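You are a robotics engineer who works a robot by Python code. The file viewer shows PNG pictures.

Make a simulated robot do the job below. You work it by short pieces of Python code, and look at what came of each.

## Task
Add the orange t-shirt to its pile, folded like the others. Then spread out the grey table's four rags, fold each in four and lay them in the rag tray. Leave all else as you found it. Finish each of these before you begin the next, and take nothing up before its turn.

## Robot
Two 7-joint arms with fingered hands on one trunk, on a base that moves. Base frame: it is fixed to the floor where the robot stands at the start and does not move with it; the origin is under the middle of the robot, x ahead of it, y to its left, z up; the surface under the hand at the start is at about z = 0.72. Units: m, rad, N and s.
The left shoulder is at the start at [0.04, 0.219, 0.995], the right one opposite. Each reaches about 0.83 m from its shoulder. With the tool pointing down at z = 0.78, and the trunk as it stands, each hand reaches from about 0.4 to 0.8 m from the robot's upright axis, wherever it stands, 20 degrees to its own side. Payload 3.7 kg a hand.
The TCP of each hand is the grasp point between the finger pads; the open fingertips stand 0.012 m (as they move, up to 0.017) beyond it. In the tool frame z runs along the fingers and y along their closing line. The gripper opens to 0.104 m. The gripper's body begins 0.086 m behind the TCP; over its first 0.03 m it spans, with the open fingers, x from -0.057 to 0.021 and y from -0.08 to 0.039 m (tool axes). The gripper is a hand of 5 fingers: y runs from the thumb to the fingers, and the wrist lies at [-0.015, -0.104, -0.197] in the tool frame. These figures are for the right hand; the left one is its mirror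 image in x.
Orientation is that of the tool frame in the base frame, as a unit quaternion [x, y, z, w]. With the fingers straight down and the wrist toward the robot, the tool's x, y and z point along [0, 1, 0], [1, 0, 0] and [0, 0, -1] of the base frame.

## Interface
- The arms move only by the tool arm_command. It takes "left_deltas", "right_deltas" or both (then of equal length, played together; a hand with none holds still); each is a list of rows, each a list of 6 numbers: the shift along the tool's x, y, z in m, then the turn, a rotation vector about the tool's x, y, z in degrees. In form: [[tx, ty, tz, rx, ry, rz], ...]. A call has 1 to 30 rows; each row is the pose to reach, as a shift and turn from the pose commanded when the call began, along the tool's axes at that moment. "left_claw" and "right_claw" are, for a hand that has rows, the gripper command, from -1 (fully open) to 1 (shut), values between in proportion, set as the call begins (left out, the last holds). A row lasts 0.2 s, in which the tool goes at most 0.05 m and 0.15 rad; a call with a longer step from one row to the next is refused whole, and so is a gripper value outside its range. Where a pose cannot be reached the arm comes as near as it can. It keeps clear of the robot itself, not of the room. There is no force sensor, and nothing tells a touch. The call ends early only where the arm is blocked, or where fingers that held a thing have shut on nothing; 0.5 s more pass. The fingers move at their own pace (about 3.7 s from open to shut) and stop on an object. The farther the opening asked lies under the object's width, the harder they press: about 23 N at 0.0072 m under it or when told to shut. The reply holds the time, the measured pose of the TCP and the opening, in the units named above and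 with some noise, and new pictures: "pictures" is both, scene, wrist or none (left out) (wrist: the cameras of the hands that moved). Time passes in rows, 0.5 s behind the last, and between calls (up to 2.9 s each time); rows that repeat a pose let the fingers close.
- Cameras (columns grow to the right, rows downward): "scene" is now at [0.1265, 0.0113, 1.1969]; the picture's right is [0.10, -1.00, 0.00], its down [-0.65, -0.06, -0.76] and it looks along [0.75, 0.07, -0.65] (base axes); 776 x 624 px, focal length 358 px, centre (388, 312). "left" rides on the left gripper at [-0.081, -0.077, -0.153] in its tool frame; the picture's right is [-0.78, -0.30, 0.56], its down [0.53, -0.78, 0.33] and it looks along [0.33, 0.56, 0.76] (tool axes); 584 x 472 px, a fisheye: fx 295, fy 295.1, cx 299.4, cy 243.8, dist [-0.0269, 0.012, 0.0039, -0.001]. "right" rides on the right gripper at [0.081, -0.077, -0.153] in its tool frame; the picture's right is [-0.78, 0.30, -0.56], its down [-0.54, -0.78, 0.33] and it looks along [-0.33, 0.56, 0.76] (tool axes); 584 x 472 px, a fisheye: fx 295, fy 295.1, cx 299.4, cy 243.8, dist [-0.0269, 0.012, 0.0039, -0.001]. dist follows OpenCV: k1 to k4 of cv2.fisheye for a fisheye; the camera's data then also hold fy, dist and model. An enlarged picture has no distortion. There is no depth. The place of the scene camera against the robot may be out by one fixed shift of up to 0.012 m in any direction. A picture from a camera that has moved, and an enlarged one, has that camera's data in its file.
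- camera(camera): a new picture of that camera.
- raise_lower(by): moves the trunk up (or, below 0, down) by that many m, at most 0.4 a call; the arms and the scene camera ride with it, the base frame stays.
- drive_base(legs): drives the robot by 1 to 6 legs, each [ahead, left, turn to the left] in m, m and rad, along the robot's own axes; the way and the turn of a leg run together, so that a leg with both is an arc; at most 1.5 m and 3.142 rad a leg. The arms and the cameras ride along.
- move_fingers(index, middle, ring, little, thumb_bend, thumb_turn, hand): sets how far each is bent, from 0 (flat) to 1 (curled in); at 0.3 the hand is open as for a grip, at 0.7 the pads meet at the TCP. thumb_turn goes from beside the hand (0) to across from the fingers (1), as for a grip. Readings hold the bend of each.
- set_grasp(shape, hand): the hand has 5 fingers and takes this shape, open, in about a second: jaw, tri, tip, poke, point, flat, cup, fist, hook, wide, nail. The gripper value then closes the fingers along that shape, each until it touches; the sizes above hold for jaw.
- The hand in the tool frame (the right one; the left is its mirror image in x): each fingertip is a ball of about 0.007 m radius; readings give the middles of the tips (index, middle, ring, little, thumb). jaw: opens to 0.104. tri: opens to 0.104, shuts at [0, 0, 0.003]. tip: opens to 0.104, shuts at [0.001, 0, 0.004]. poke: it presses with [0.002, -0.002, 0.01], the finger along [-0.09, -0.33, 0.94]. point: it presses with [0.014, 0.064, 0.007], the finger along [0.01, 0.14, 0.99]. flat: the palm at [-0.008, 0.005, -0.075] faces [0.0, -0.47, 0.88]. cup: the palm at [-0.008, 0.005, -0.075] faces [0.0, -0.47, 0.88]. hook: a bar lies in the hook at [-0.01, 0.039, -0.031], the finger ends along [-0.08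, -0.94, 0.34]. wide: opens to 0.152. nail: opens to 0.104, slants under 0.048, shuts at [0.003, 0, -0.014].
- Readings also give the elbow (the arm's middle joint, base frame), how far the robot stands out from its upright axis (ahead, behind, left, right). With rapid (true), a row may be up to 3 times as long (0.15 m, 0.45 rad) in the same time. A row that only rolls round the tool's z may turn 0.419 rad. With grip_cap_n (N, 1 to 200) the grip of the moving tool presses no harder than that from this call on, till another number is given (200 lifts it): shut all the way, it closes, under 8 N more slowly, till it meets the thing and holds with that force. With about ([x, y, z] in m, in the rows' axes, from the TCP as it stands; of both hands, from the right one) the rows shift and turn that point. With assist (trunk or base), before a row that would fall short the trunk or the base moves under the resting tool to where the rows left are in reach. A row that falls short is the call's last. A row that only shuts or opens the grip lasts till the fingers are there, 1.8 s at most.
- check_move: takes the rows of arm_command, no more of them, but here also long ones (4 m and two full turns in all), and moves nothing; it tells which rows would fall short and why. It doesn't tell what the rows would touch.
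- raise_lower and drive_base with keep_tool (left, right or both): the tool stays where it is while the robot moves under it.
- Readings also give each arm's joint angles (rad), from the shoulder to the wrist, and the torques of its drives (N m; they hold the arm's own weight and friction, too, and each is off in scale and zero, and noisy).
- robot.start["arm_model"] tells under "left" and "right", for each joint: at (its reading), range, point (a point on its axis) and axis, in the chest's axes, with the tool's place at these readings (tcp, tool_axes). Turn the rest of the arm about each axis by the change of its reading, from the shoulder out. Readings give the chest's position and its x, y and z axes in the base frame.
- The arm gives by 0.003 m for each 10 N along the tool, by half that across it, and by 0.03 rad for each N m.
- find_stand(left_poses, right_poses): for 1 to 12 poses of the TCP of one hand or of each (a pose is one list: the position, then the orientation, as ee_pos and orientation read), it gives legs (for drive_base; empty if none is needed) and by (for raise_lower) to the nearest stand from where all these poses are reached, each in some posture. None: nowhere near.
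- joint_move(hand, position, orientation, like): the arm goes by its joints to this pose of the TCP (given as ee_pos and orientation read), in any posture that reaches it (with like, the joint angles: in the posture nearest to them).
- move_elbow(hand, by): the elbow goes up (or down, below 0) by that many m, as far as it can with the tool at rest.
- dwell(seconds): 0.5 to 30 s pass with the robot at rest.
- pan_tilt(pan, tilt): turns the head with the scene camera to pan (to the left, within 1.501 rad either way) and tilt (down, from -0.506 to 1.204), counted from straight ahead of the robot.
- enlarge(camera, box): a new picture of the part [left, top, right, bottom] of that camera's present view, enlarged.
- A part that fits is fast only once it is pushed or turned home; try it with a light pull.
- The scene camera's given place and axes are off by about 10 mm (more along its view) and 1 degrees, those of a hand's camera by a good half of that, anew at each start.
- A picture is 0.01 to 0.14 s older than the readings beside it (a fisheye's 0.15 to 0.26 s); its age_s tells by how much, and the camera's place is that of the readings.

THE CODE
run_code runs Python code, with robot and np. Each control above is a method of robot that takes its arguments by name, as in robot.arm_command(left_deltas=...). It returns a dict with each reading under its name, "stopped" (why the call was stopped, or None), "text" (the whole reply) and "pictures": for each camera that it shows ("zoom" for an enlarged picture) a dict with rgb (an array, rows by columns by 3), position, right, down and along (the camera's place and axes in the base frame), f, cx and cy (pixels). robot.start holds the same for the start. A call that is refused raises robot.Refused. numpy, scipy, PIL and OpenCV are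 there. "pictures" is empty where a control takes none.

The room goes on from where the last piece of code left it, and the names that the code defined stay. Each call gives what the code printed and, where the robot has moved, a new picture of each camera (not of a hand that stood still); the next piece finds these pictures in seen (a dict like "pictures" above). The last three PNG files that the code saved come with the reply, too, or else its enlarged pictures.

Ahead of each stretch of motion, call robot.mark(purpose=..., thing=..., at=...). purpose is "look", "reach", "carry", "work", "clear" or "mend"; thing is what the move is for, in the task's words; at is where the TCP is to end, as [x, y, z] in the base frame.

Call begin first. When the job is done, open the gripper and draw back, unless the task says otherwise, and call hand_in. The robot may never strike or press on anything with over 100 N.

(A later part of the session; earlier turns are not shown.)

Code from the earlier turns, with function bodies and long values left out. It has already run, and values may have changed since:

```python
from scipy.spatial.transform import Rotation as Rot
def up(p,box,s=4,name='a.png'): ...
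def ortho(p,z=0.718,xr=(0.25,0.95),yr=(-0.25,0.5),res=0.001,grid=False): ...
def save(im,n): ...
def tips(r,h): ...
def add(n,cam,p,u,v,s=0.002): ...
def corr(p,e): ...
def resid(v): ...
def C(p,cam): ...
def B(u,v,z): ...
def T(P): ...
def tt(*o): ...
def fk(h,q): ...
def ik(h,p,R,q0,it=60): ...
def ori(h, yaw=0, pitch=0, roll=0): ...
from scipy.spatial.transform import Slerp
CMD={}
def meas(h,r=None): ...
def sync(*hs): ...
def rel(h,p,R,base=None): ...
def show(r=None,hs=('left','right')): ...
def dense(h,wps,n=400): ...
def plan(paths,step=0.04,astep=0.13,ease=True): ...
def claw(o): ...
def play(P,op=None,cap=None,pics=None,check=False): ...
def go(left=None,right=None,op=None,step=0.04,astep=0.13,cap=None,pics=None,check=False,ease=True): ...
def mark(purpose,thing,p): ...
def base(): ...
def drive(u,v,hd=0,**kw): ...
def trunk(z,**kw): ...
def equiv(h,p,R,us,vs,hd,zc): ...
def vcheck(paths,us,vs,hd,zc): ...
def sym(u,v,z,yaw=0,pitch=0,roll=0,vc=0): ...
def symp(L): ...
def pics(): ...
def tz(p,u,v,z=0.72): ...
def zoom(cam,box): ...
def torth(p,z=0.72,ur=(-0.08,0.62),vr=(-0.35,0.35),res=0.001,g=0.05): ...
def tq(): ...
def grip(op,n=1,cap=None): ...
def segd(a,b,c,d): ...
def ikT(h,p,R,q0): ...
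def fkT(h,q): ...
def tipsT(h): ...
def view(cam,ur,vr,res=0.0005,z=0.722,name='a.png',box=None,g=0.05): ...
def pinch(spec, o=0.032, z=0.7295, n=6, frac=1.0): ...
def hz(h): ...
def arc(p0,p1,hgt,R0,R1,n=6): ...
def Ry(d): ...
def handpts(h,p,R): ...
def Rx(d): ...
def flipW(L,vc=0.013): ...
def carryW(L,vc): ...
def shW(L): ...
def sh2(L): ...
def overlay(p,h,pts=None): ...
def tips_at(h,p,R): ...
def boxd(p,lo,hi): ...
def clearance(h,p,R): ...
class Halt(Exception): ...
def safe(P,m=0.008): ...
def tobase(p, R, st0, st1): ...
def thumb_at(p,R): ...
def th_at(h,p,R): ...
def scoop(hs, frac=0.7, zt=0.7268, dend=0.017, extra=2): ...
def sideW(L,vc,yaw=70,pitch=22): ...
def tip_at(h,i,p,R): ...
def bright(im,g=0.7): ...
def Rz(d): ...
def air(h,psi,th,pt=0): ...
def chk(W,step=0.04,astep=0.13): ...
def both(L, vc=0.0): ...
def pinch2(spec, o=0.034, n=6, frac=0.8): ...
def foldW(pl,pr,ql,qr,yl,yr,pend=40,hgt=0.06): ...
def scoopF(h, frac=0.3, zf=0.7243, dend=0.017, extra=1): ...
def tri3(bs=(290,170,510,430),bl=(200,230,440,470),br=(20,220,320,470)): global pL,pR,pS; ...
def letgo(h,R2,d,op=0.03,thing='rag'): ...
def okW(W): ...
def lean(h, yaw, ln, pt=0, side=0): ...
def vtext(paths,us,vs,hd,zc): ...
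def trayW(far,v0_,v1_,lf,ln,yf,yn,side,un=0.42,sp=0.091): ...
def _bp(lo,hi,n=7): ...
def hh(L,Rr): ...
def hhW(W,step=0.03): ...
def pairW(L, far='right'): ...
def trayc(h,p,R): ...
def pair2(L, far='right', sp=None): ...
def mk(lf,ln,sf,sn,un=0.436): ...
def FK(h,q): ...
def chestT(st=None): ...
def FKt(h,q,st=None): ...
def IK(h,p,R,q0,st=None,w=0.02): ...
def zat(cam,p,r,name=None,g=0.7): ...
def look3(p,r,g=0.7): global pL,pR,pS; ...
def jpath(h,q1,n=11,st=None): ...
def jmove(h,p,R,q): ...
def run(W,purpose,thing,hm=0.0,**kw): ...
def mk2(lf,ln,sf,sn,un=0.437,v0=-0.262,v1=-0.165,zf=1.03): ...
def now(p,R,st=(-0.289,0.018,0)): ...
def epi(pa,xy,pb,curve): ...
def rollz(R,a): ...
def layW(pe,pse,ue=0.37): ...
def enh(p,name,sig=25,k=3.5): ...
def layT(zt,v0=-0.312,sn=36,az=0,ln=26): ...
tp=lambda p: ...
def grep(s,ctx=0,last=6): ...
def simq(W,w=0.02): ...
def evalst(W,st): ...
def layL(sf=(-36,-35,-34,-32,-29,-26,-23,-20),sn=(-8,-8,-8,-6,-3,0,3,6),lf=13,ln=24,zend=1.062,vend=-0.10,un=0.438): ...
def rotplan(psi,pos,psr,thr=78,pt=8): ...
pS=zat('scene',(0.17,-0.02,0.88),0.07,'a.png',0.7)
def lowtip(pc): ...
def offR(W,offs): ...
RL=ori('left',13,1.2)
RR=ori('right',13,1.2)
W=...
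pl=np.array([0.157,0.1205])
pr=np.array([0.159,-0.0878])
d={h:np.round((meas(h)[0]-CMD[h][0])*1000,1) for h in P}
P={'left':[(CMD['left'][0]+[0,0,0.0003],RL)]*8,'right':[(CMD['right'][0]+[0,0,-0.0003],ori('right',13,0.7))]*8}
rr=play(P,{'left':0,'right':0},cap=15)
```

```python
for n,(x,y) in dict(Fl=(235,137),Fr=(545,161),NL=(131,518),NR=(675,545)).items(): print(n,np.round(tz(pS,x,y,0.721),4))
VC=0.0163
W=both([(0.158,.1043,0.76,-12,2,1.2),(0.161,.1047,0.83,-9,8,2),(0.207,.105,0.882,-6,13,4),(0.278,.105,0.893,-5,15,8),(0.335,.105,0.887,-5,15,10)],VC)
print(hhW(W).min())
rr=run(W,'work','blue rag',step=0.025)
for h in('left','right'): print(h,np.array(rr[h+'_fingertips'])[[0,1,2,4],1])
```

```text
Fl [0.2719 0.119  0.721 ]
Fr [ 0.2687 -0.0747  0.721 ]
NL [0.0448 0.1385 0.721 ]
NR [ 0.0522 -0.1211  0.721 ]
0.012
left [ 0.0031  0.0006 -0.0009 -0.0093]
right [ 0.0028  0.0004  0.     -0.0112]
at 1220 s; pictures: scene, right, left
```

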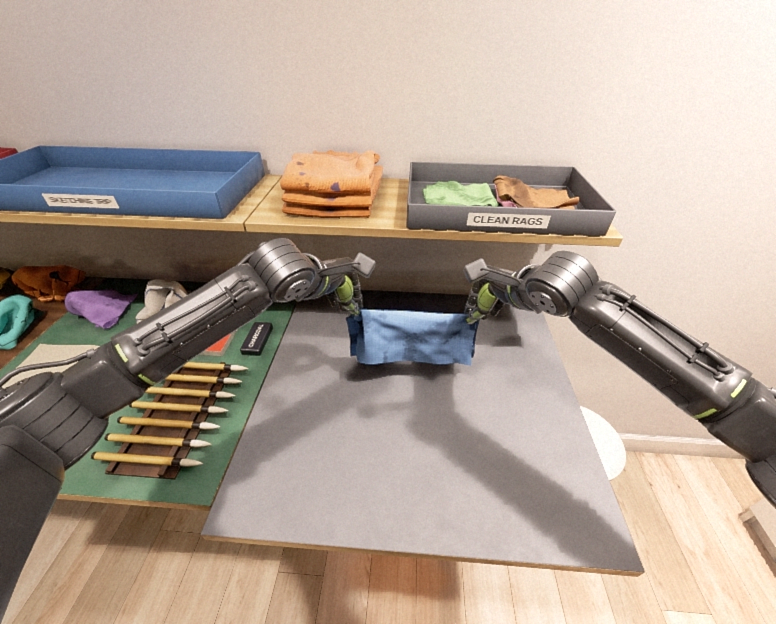

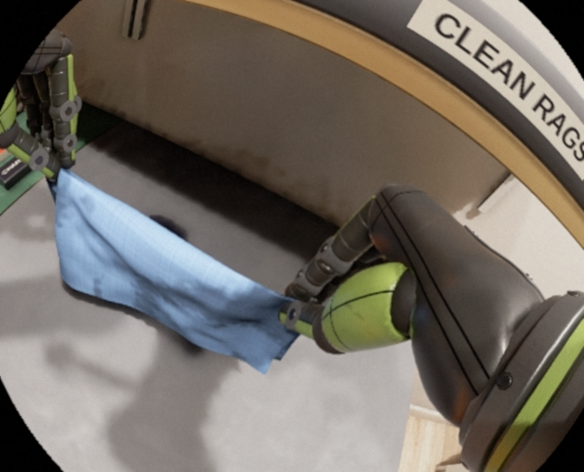

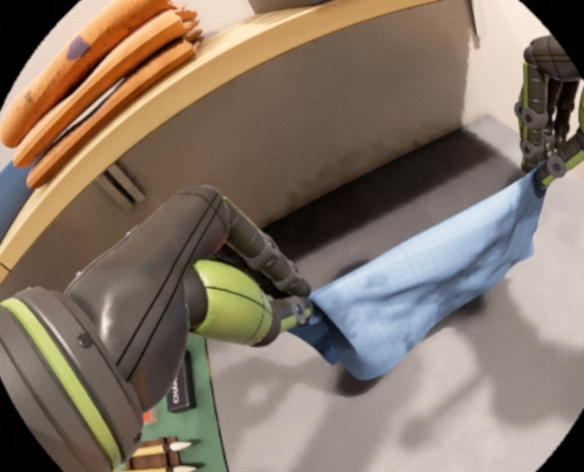

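```python
look3((0.335,0.016,0.82),0.14,0.7)
```

```text
at 1222 s; pictures: a.png, b.png, c.png
```

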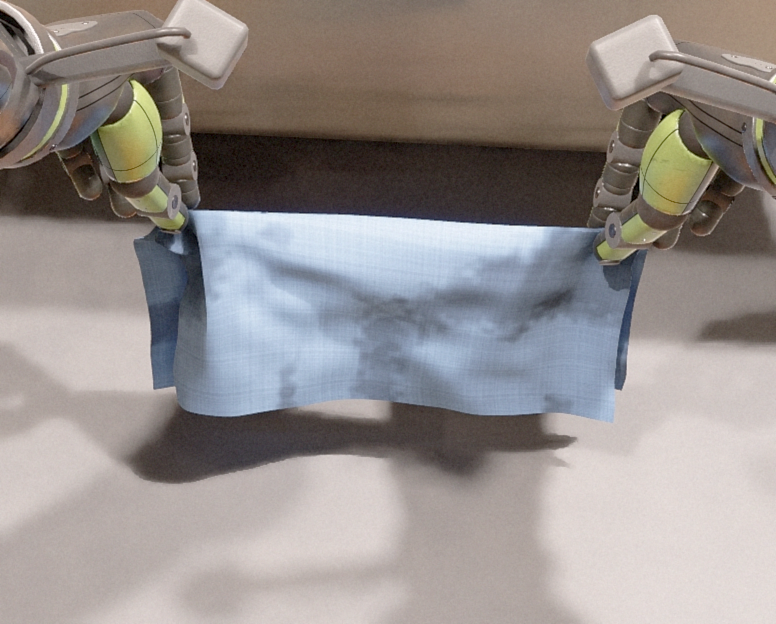

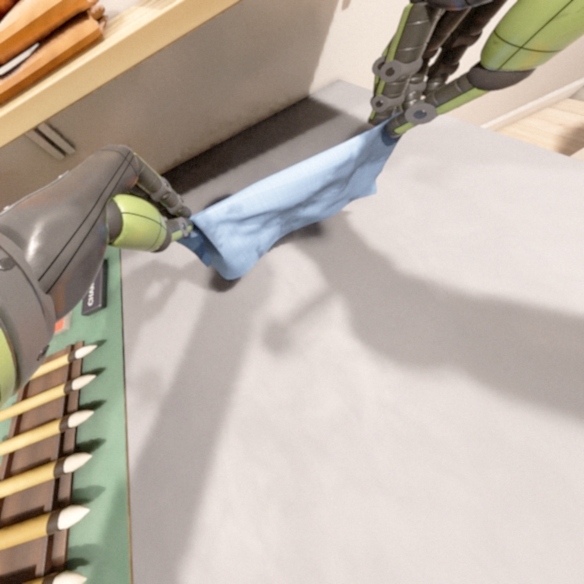

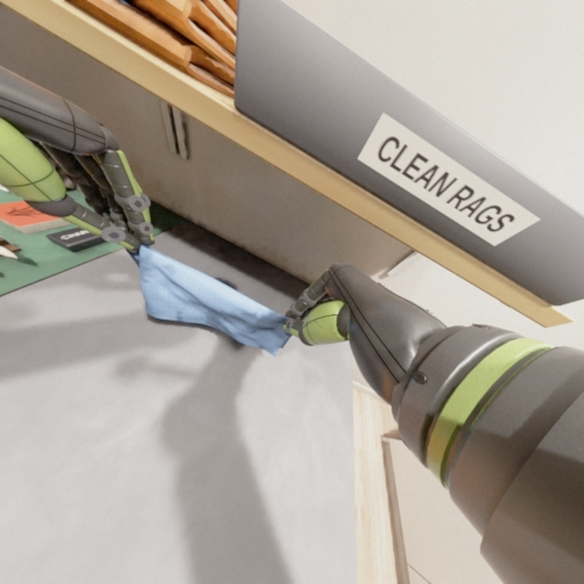

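```python
pL=zoom('left',[280,280,400,400]);save(bright(pL['rgb'],0.6),'b.png')
pS=zat('scene',(0.33,0.115,0.82),0.07,'a.png',0.6)
pR=zoom('right',[20,150,170,320]);save(bright(pR['rgb'],0.6),'c.png')
```

```text
at 1222 s; pictures: b.png, a.png, c.png
```

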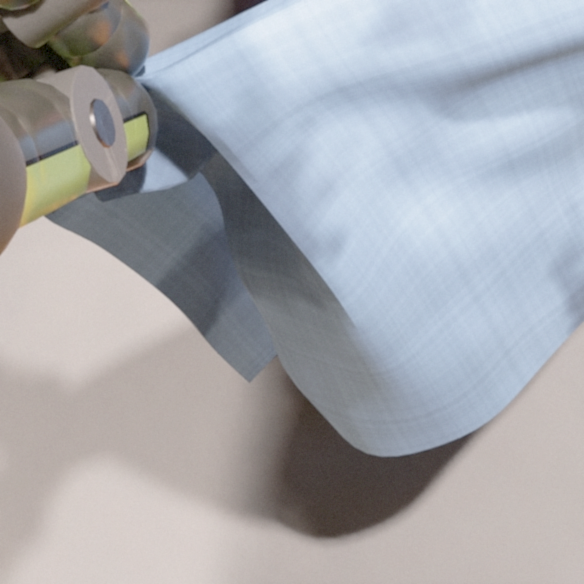

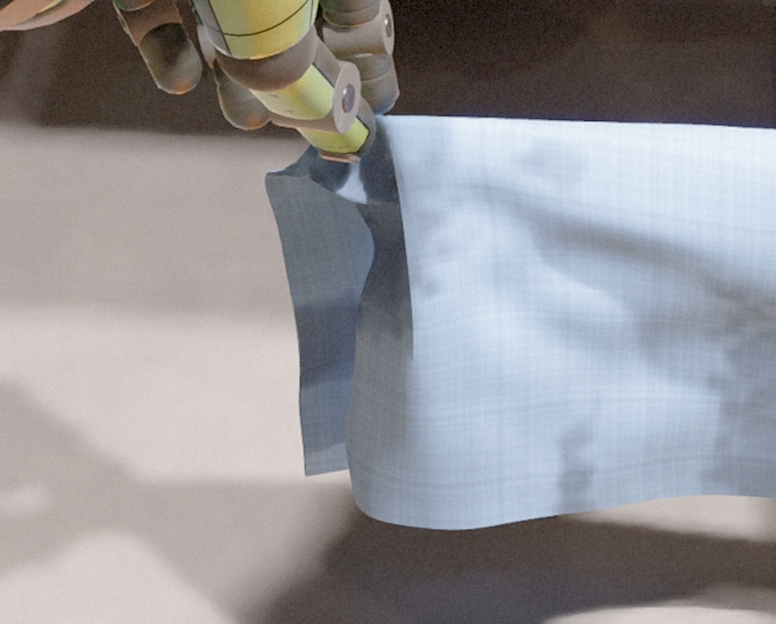

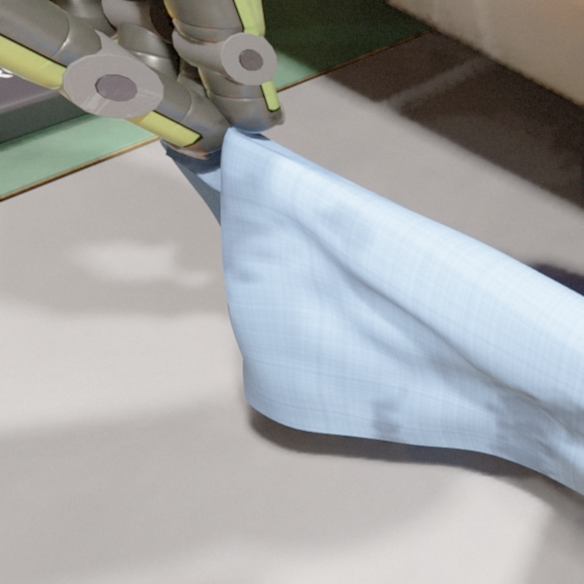

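```python
cL=[(584,320),(540,372),(500,415),(450,442),(400,456),(365,452),(335,425),(290,375),(275,350)]
for xy in [(770,497),(680,497),(600,510),(520,523),(450,529),(390,522),(362,508),(350,475)]: print(xy,epi(pS,xy,pL,cL))
print('far-half corner',tt((pS,305,475),(pL,249,381)),'kink',tt((pS,366,204),(pL,200,172)))
for ps,th in ((12,0),(20,-3),(5,-5)):
    print(ps,th,hh((CMD['left'][0],air('left',ps,th,10)),CMD['right']))
```

```text
(770, 497) (array([0.3041, 0.0422, 0.7845]), np.float64(0.0261), array([584., 320.]))
(680, 497) (array([0.3046, 0.0536, 0.7825]), np.float64(0.0147), array([584., 320.]))
(600, 510) (array([0.3042, 0.0637, 0.7787]), np.float64(0.0043), array([584., 320.]))
(520, 523) (array([0.2976, 0.0796, 0.7808]), np.float64(0.0001), array([543., 368.]))
(450, 529) (array([0.2922, 0.0968, 0.7832]), np.float64(0.0001), array([475., 428.]))
(390, 522) (array([0.2928, 0.1119, 0.7838]), np.float64(0.0002), array([404., 455.]))
(362, 508) (array([0.2991, 0.1201, 0.7813]), np.float64(0.0), array([354., 442.]))
(350, 475) (array([0.3094, 0.1247, 0.7821]), np.float64(0.0), array([312., 400.]))
far-half corner (array([0.3239, 0.1395, 0.765 ]), array([0.0002, 0.0002])) kink (array([0.3237, 0.1175, 0.8638]), array([0.0011, 0.0011]))
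12 0 0.002404867147994122
20 -3 -0.0019205525944385737
5 -5 0.001549782820201434
at 1222 s; pictures: none, as the robot has not moved
```

```python
W={'left':[(CMD['left'][0]+[0,0.001,0.003],air('left',22,-8,10))],'right':[(CMD['right'][0],air('right',-8,29,10))]}
print(hhW(W));chk(W)
rr=run(W,'work','blue rag',astep=0.12,hm=0.008)
for h in('left','right'): print(h,np.array(rr[h+'_fingertips'])[[0,1,2,4],1])
pL=zoom('left',[270,270,420,420]);save(bright(pL['rgb'],0.6),'b.png')
pS=zat('scene',(0.335,0.016,0.82),0.14,'a.png',0.6)
pR=zat('right',(0.33,0.115,0.82),0.08,'c.png',0.6)
```

```text
[0.062 0.048 0.037 0.031 0.029 0.031]
6 True every row is in reach | left 
left [ 0.0031  0.0006 -0.0009 -0.0093]
right [ 0.0028  0.0004  0.     -0.0112]
at 1224 s; pictures: scene, right, left, b.png, a.png, c.png
```

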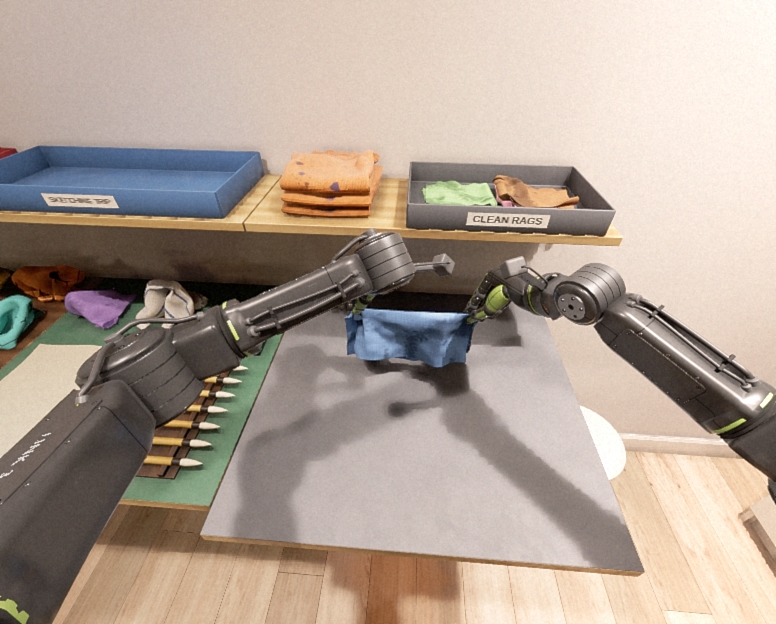

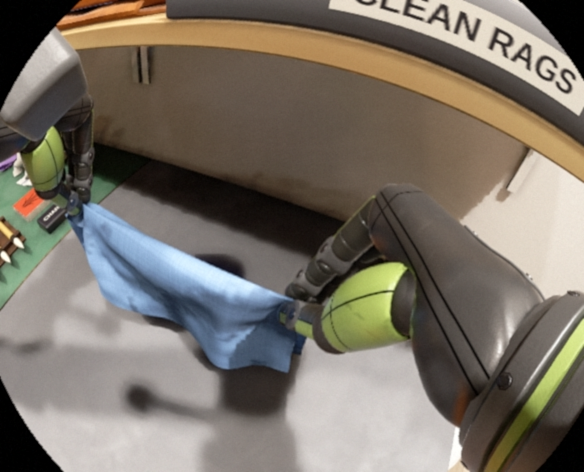

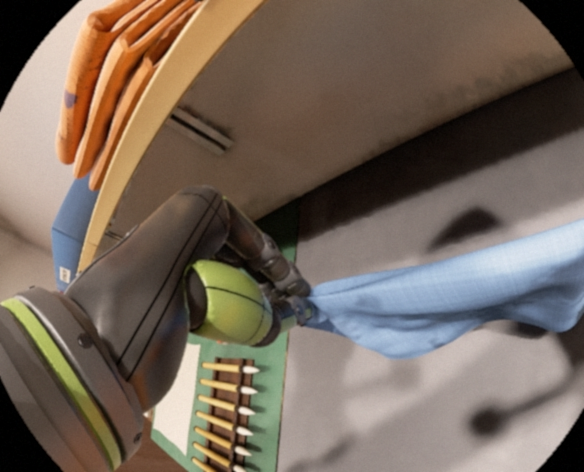

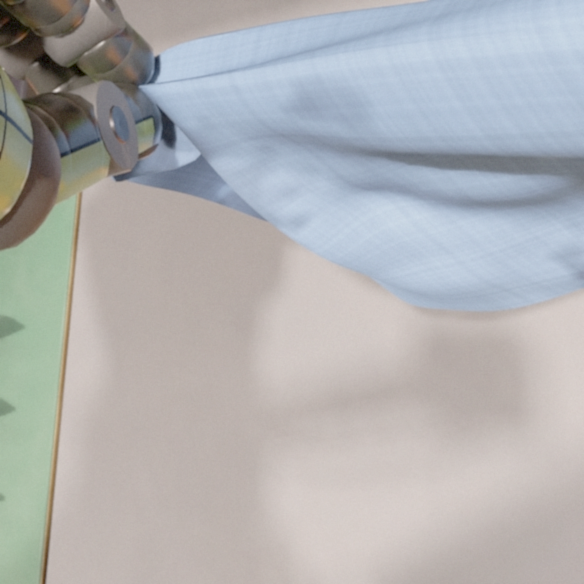

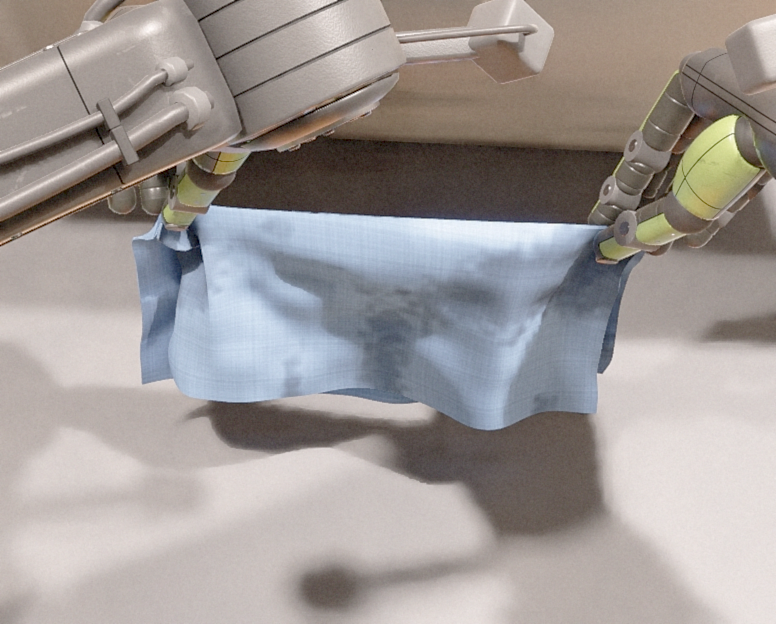

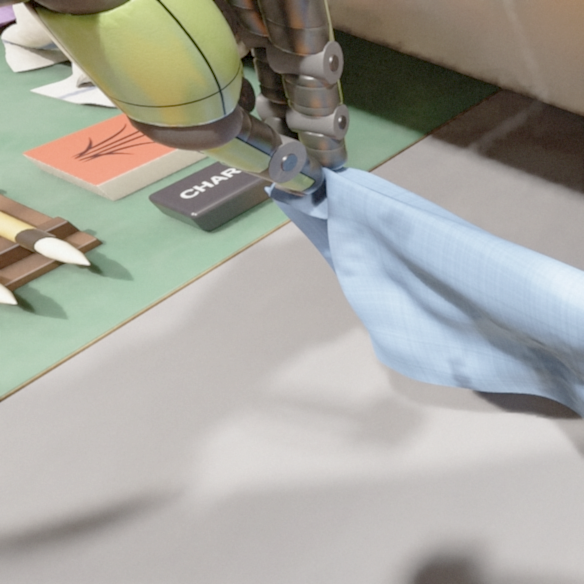

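```python
rows=[(0.325,.1055,0.868,-6,14,13),(0.285,.1055,0.843,-7,13,17),(0.24,.1055,0.821,-8,12,22),(0.198,.1055,0.798,-9,10,27),(0.167,.1055,0.771,-10,8,31),(0.147,.1055,0.746,-11,6,34)]
W=both(rows,VC)
dv=[0,-0.004,-0.013,-0.02,-0.023,-0.024]
for h in W: W[h]=[(np.array(p)+[0,d,0],R) for (p,R),d in zip(W[h],dv)]
W['left'][0]=(W['left'][0][0],air('left',6,3,13));W['right'][0]=(W['right'][0][0],air('right',-7,20,13))
W['left'][1]=(W['left'][1][0]+[0,0,-0.004],air('left',-2,7,17));W['right'][1]=(W['right'][1][0],air('right',-7,15,17))
W['left'][2]=(W['left'][2][0]+[0,0,-0.004],air('left',-6,8,22))
print(hhW(W).min());chk(W)
rr=run(W,'work','blue rag',step=0.02,hm=0.008)
for h in('left','right'): print(h,np.array(rr[h+'_fingertips'])[[0,1,2,4],1])
look3((0.21,-0.005,0.725),0.15,0.8)
```

```text
0.027
9 True every row is in reach | left 
left [ 0.0031  0.0006 -0.0009 -0.0093]
right [ 0.0028  0.0004  0.     -0.0112]
at 1228 s; pictures: scene, right, left, a.png, b.png, c.png
```

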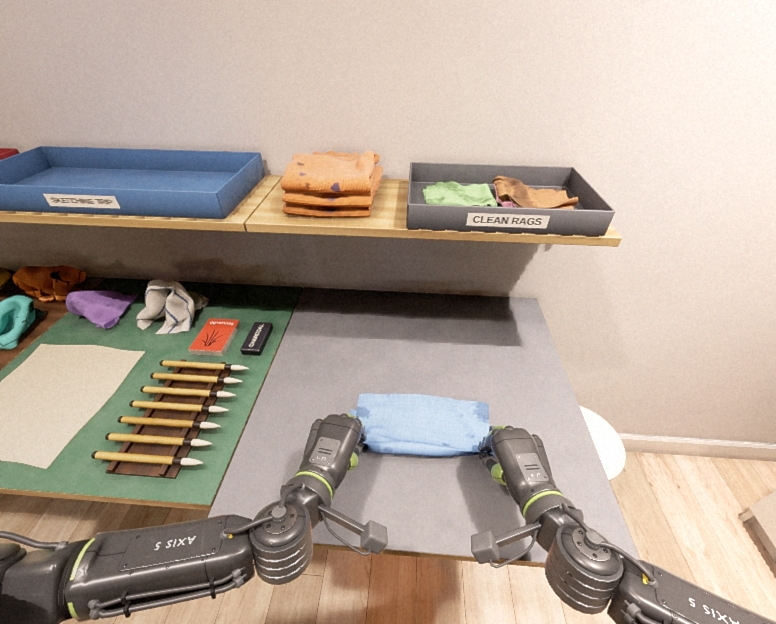

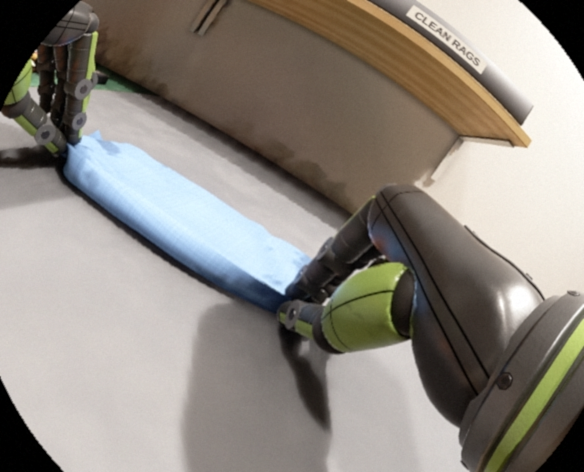

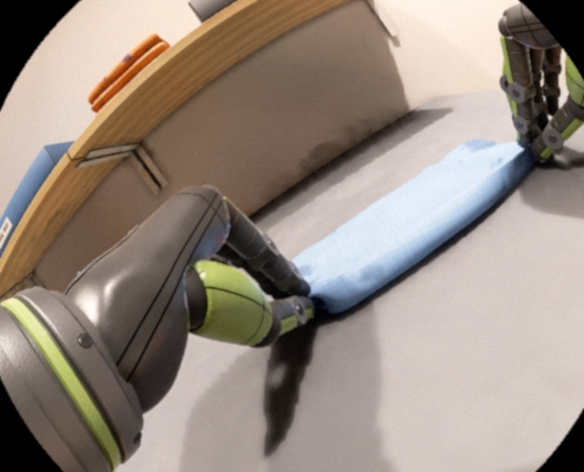

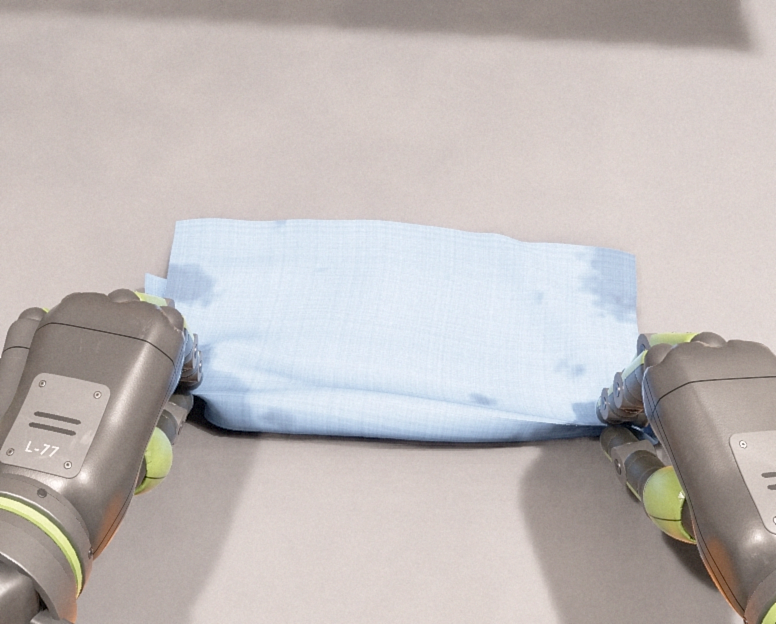

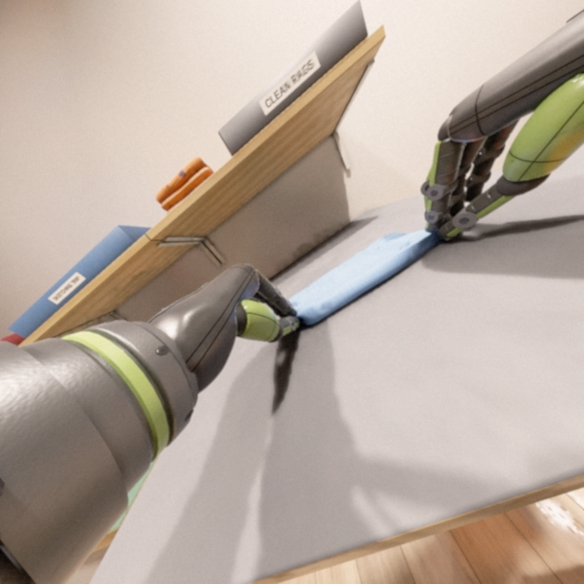

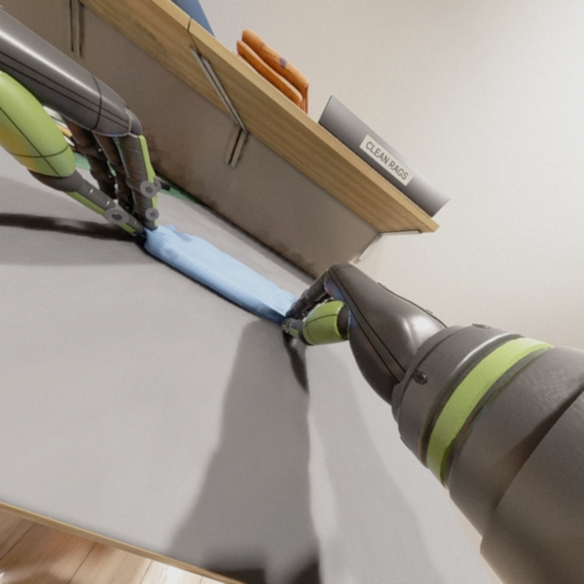

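```python
for n,xy,z in [('topFL',(176,221),0.724),('botFL',(146,274),0.724),('topFR',(636,254),0.724),('topFM',(400,222),0.724),('bulge',(350,436),0.727),('crestline',(350,392),0.745)]: print(n,np.round(tz(pS,*xy,z),4))
print(tt((pS,146,274),(pR,166,225)))
pS=zat('scene',(0.2,0.1,0.73),0.06,'a.png',1.2)
pR=zoom('right',[40,110,160,220]);save(bright(pR['rgb'],1.2),'c.png')
pL=zoom('left',[430,110,560,220]);save(bright(pL['rgb'],1.2),'b.png')
```

```text
topFL [0.2612 0.1157 0.724 ]
botFL [0.2253 0.1273 0.724 ]
topFR [ 0.2588 -0.1403  0.724 ]
topFM [ 0.2703 -0.0103  0.724 ]
bulge [0.1396 0.0142 0.727 ]
crestline [0.1524 0.0154 0.745 ]
(array([0.2178, 0.1279, 0.7304]), array([0.0032, 0.0032]))
at 1228 s; pictures: a.png, c.png, b.png
```

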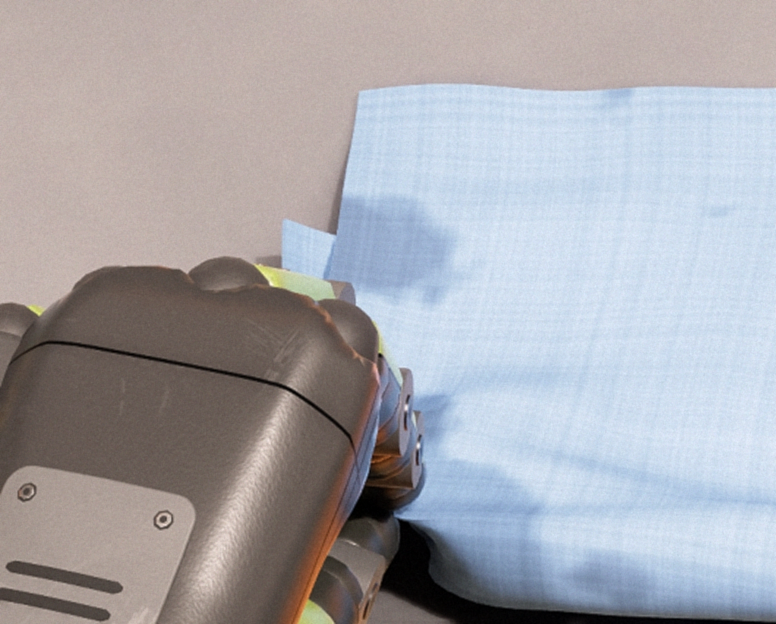

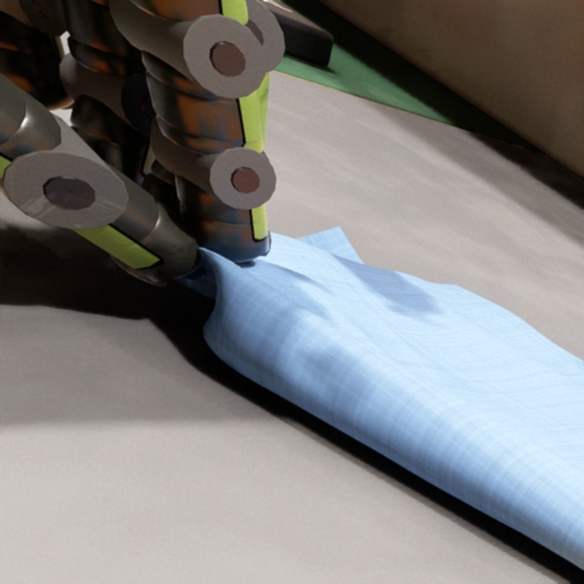

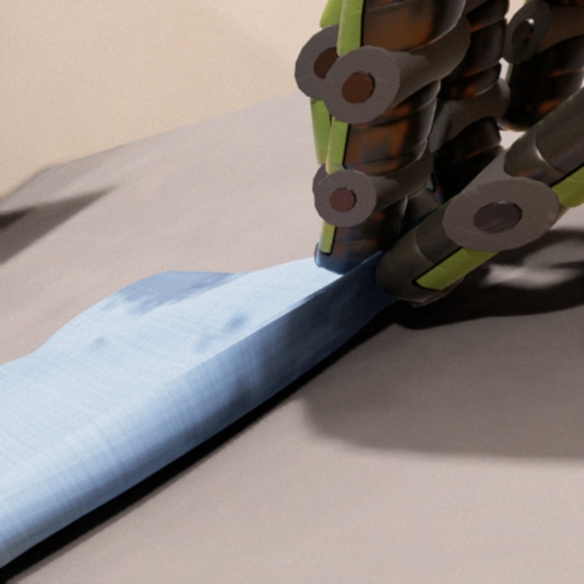

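```python
VC=0.0163-0.024
W=both([(0.138,.1055,0.771,-11,7,33),(0.116,.1055,0.768,-11,7,32),(0.099,.1055,0.746,-11,6,33)],VC)
for h in W: W[h]=[(np.array(p)+[0,d,0],R) for (p,R),d in zip(W[h],(0.002,0.006,0.008))]
print(hhW(W).min());chk(W)
rr=run(W,'work','blue rag',step=0.014,hm=0.008)
for h in('left','right'): print(h,np.array(rr[h+'_fingertips'])[[0,1,2,4],1])
pS=zat('scene',(0.165,0.0,0.725),0.15,'a.png',1.0)
pR=zoom('right',[40,100,330,350]);save(bright(pR['rgb'],1.2),'c.png')
pL=zoom('left',[270,100,560,350]);save(bright(pL['rgb'],1.2),'b.png')
```

```text
0.052
2 True every row is in reach | left 
left [ 0.0031  0.0006 -0.0009 -0.0093]
right [ 0.0028  0.0004  0.     -0.0112]
at 1231 s; pictures: scene, right, left, a.png, c.png, b.png
```

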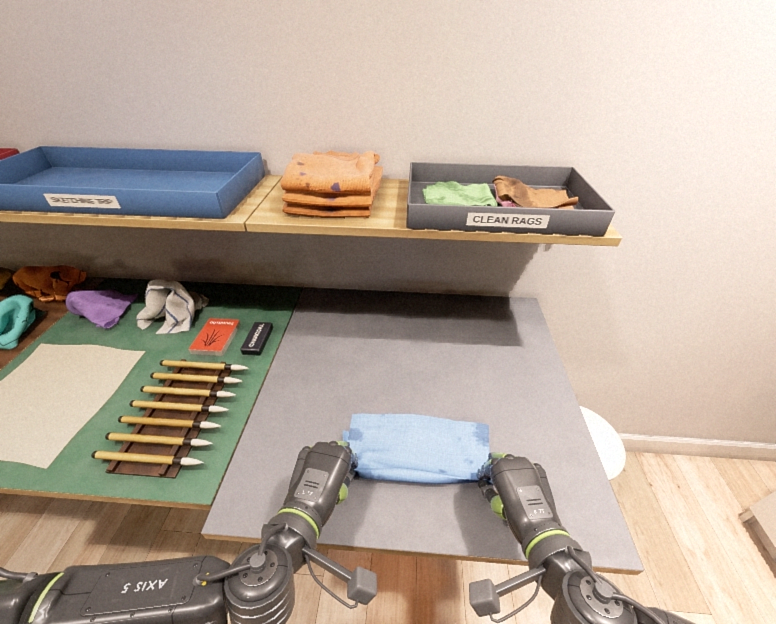

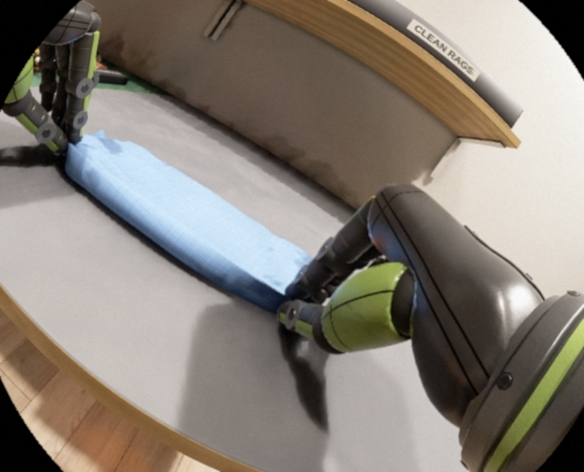

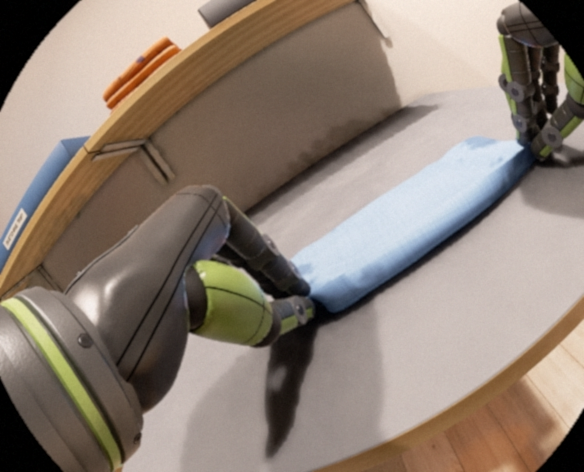

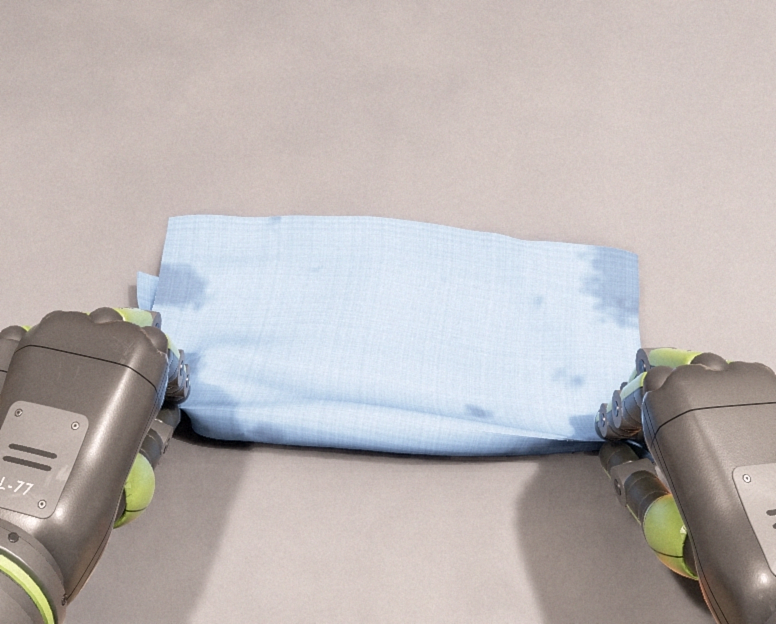

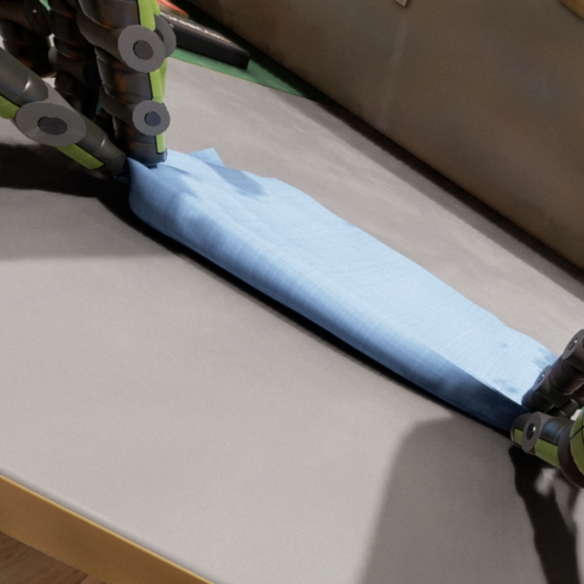

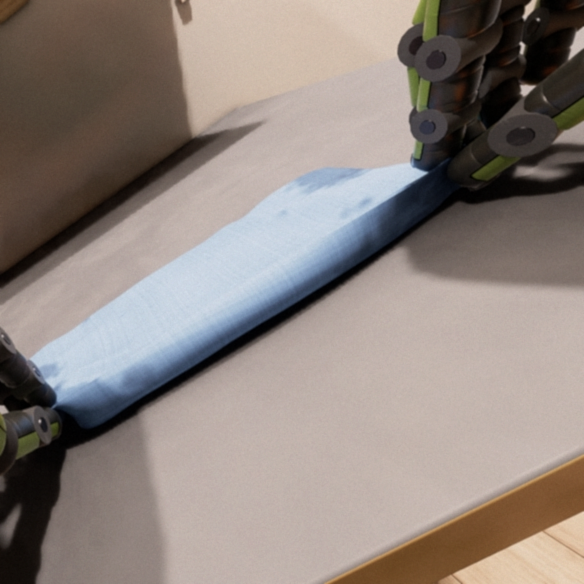

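```python
VC=0.003
W=both([(0.101,.105,0.785,-11,7,24),(0.1,.105,0.84,-10,9,10),(0.088,.105,0.884,-10,10,-2)],VC)
print(hhW(W).min());chk(W)
o=simq(W);print({h:np.round(o[h][:,3].max(),2) for h in o})
rr=run(W,'mend','blue rag',step=0.02,hm=0.008)
for h in('left','right'): print(h,np.array(rr[h+'_fingertips'])[[0,1,2,4],1],rr[h+'_joint angles'])
```

```text
0.053
6 True every row is in reach | left 
{'left': np.float64(2.43), 'right': np.float64(2.46)}
left [ 0.0044  0.0006 -0.0009 -0.0089] [0.995, 0.775, -1.059, 2.405, 0.805, -1.58, 1.271]
right [ 0.0028  0.0004  0.     -0.0112] [0.853, 0.85, -0.881, 2.426, 0.834, -1.574, 1.141]
at 1236 s; pictures: scene, right, left
```

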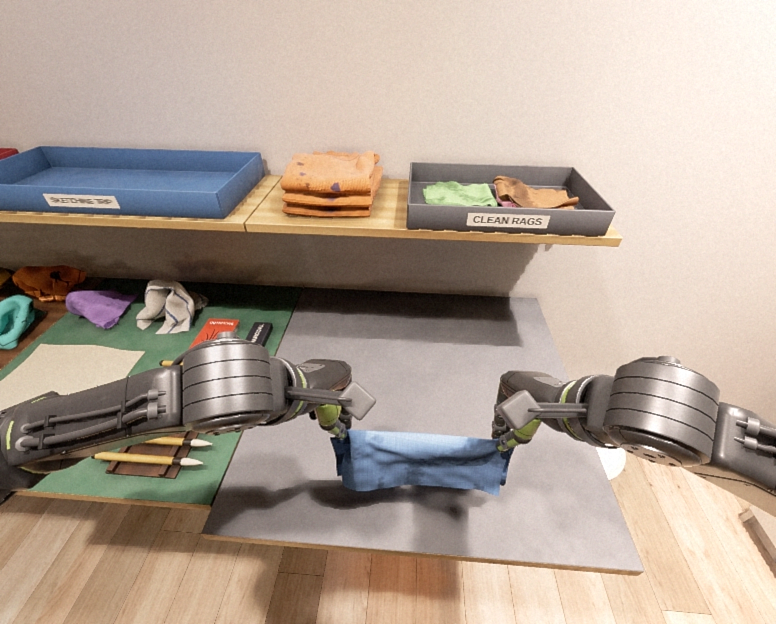

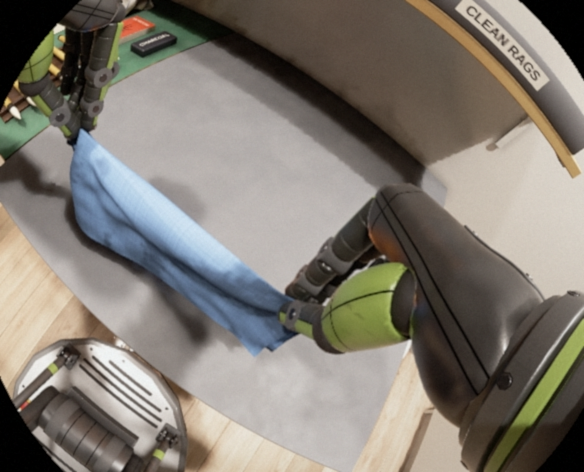

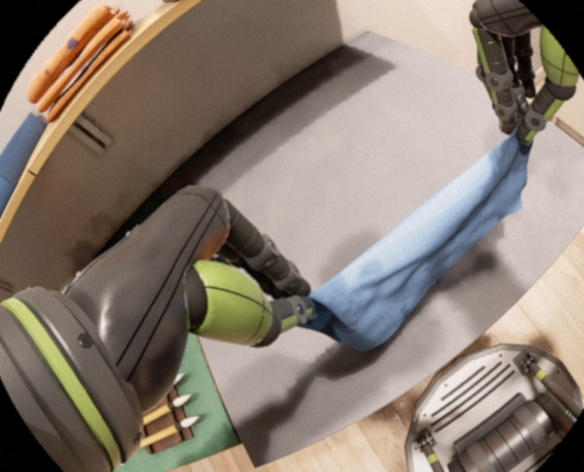

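```python
pS=zat('scene',(0.088,0.003,0.82),0.14,'a.png',0.7)
pR=zoom('right',[20,130,330,420]);save(bright(pR['rgb'],0.7),'c.png')
pL=zoom('left',[270,130,570,420]);save(bright(pL['rgb'],0.7),'b.png')
```

```text
at 1239 s; pictures: a.png, c.png, b.png
```

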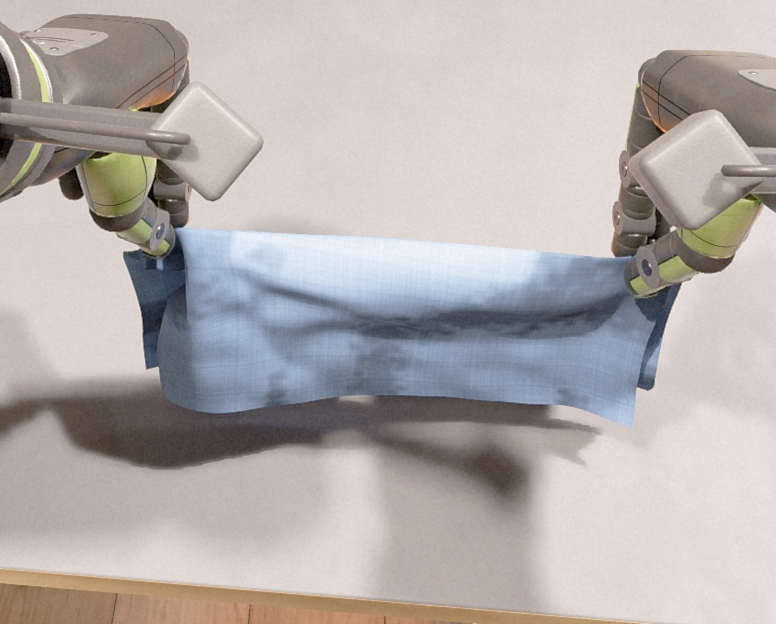

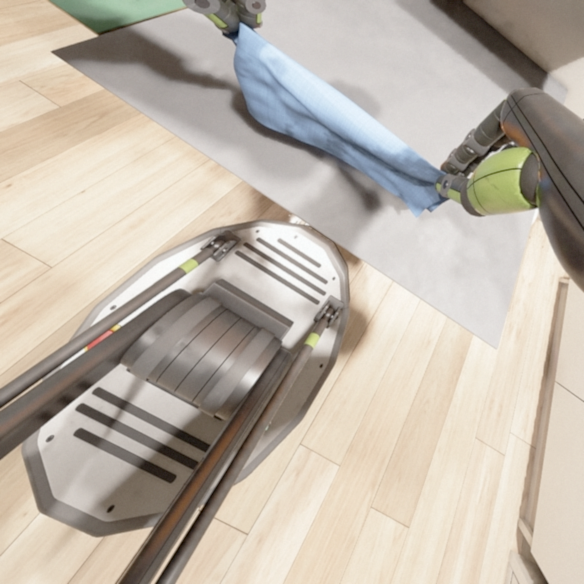

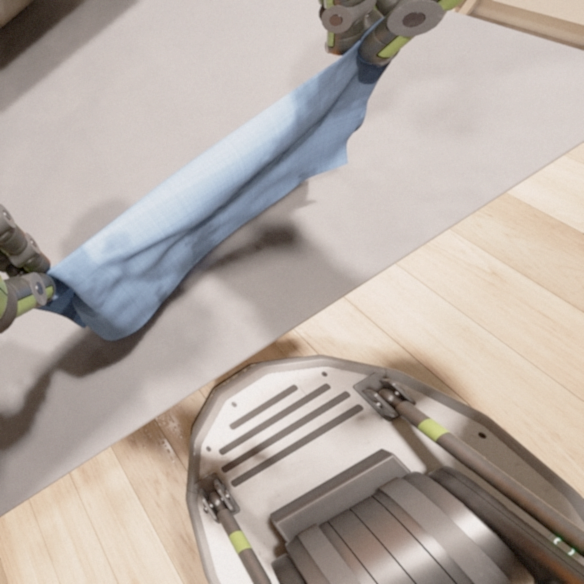

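```python
rows=[(0.108,.105,0.861,-10,10,-3),(0.142,.105,0.839,-10,10,-4),(0.186,.105,0.817,-9,10,-5),(0.228,.105,0.794,-8,10,-7),(0.258,.105,0.769,-7,10,-9),(0.276,.105,0.745,-7,10,-11)]
W=both(rows,VC);dv=[0,0,-0.003,-0.008,-0.012,-0.014]
for h in W: W[h]=[(np.array(p)+[0,d,0],R) for (p,R),d in zip(W[h],dv)]
print(hhW(W).min());chk(W)
rr=run(W,'mend','blue rag',step=0.02,hm=0.008)
for h in('left','right'): print(h,np.array(rr[h+'_fingertips'])[[0,1,2,4],1])
look3((0.21,-0.01,0.725),0.15,0.9)
```

```text
0.044
7 True every row is in reach | left 
left [ 0.0044  0.0007 -0.0009 -0.0089]
right [ 0.0028  0.0004  0.     -0.0112]
at 1242 s; pictures: scene, right, left, a.png, b.png, c.png
```

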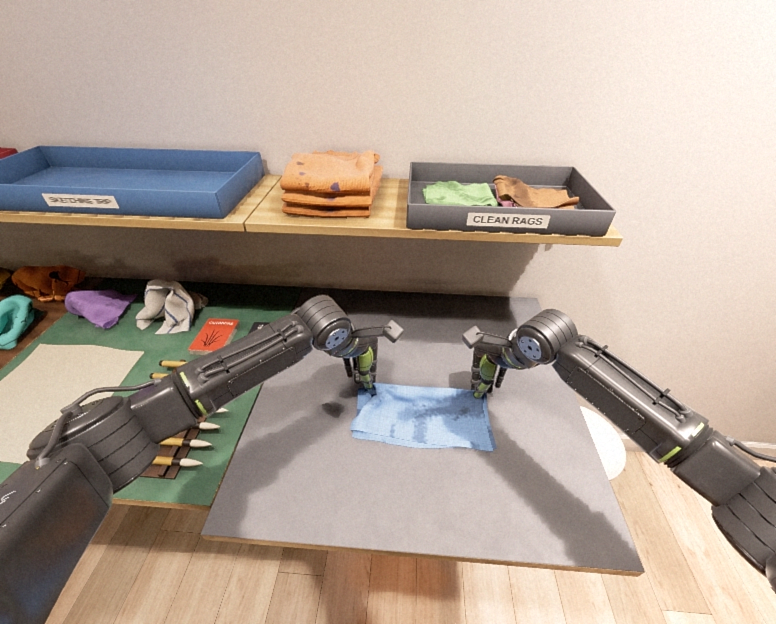

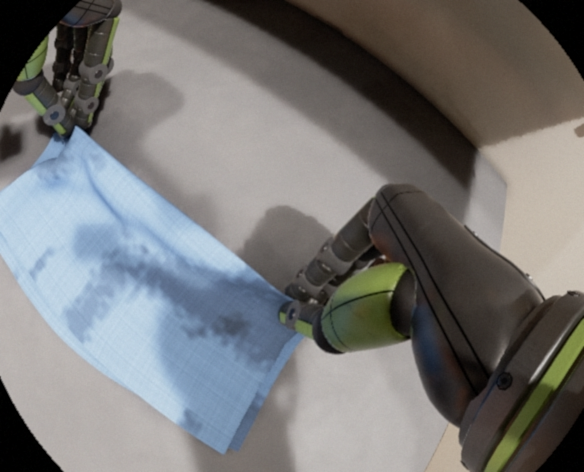

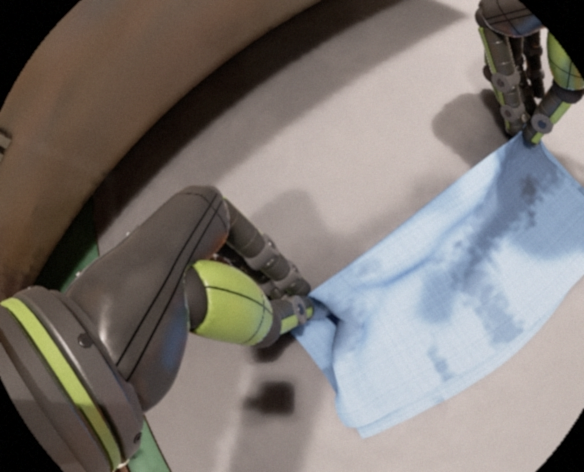

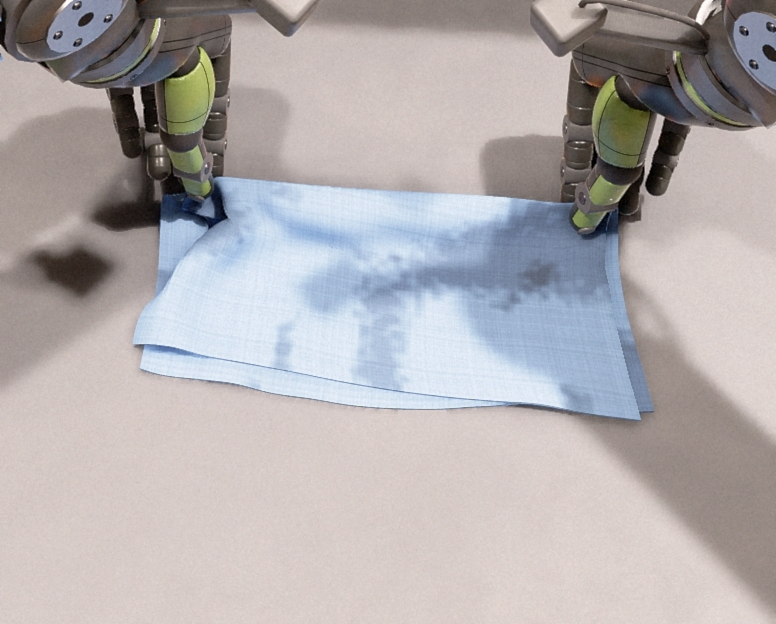

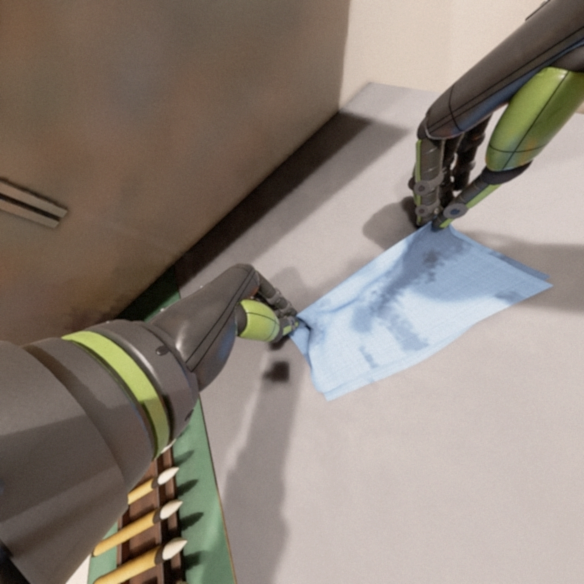

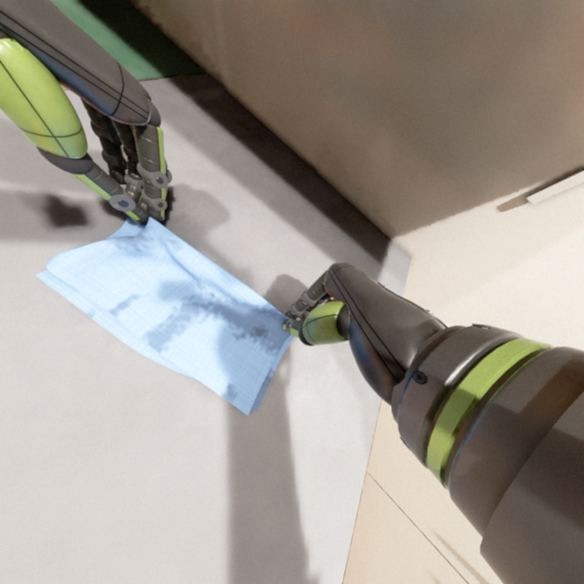

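```python
P={}
for h,s in (('left',1),('right',-1)):
    p,R=CMD[h];R2=air(h,-8,9,-2)
    sl=Slerp([0,1],Rot.from_matrix([R,R2]))
    rows=[(0.001,0,-0.002),(0.005,0,-0.004),(0.012,0.002,-0.006),(0.022,0.004,-0.007),(0.033,0.007,-0.006),(0.042,0.01,-0.003),(0.045,0.012,0.008),(0.036,0.014,0.028)]
    P[h]=[(p+[a,s*b,c],sl(min(1,i/7)).as_matrix()) for i,(a,b,c) in enumerate(rows)]
print(safe(P,0.004),min(hh(a,b) for a,b in zip(P['left'],P['right'])));r=play(P,check=True)
if 'every row' in r['text']:
    mark('clear','blue rag',P['right'][-1][0]);rr=play(P,{'left':0.03,'right':0.03})
    look3((0.22,-0.01,0.725),0.15,0.9)
```

```text
True 0.044356727528036544
8 rows: every row is in reach
left fingertips at the last pose, as now bent (base frame): [[0.636, 0.199, 0.77], [0.636, 0.211, 0.768], [0.64, 0.229, 0.768], [0.646, 0.244, 0.779], [0.624, 0.205, 0.771]]
right fingertips at the last pose, as now bent (base frame): [[0.611, -0.032, 0.769], [0.61, -0.043, 0.768], [0.61, -0.062, 0.769], [0.613, -0.077, 0.778], [0.597, -0.034, 0.77]]
at 1244 s; pictures: scene, right, left, a.png, b.png, c.png
```

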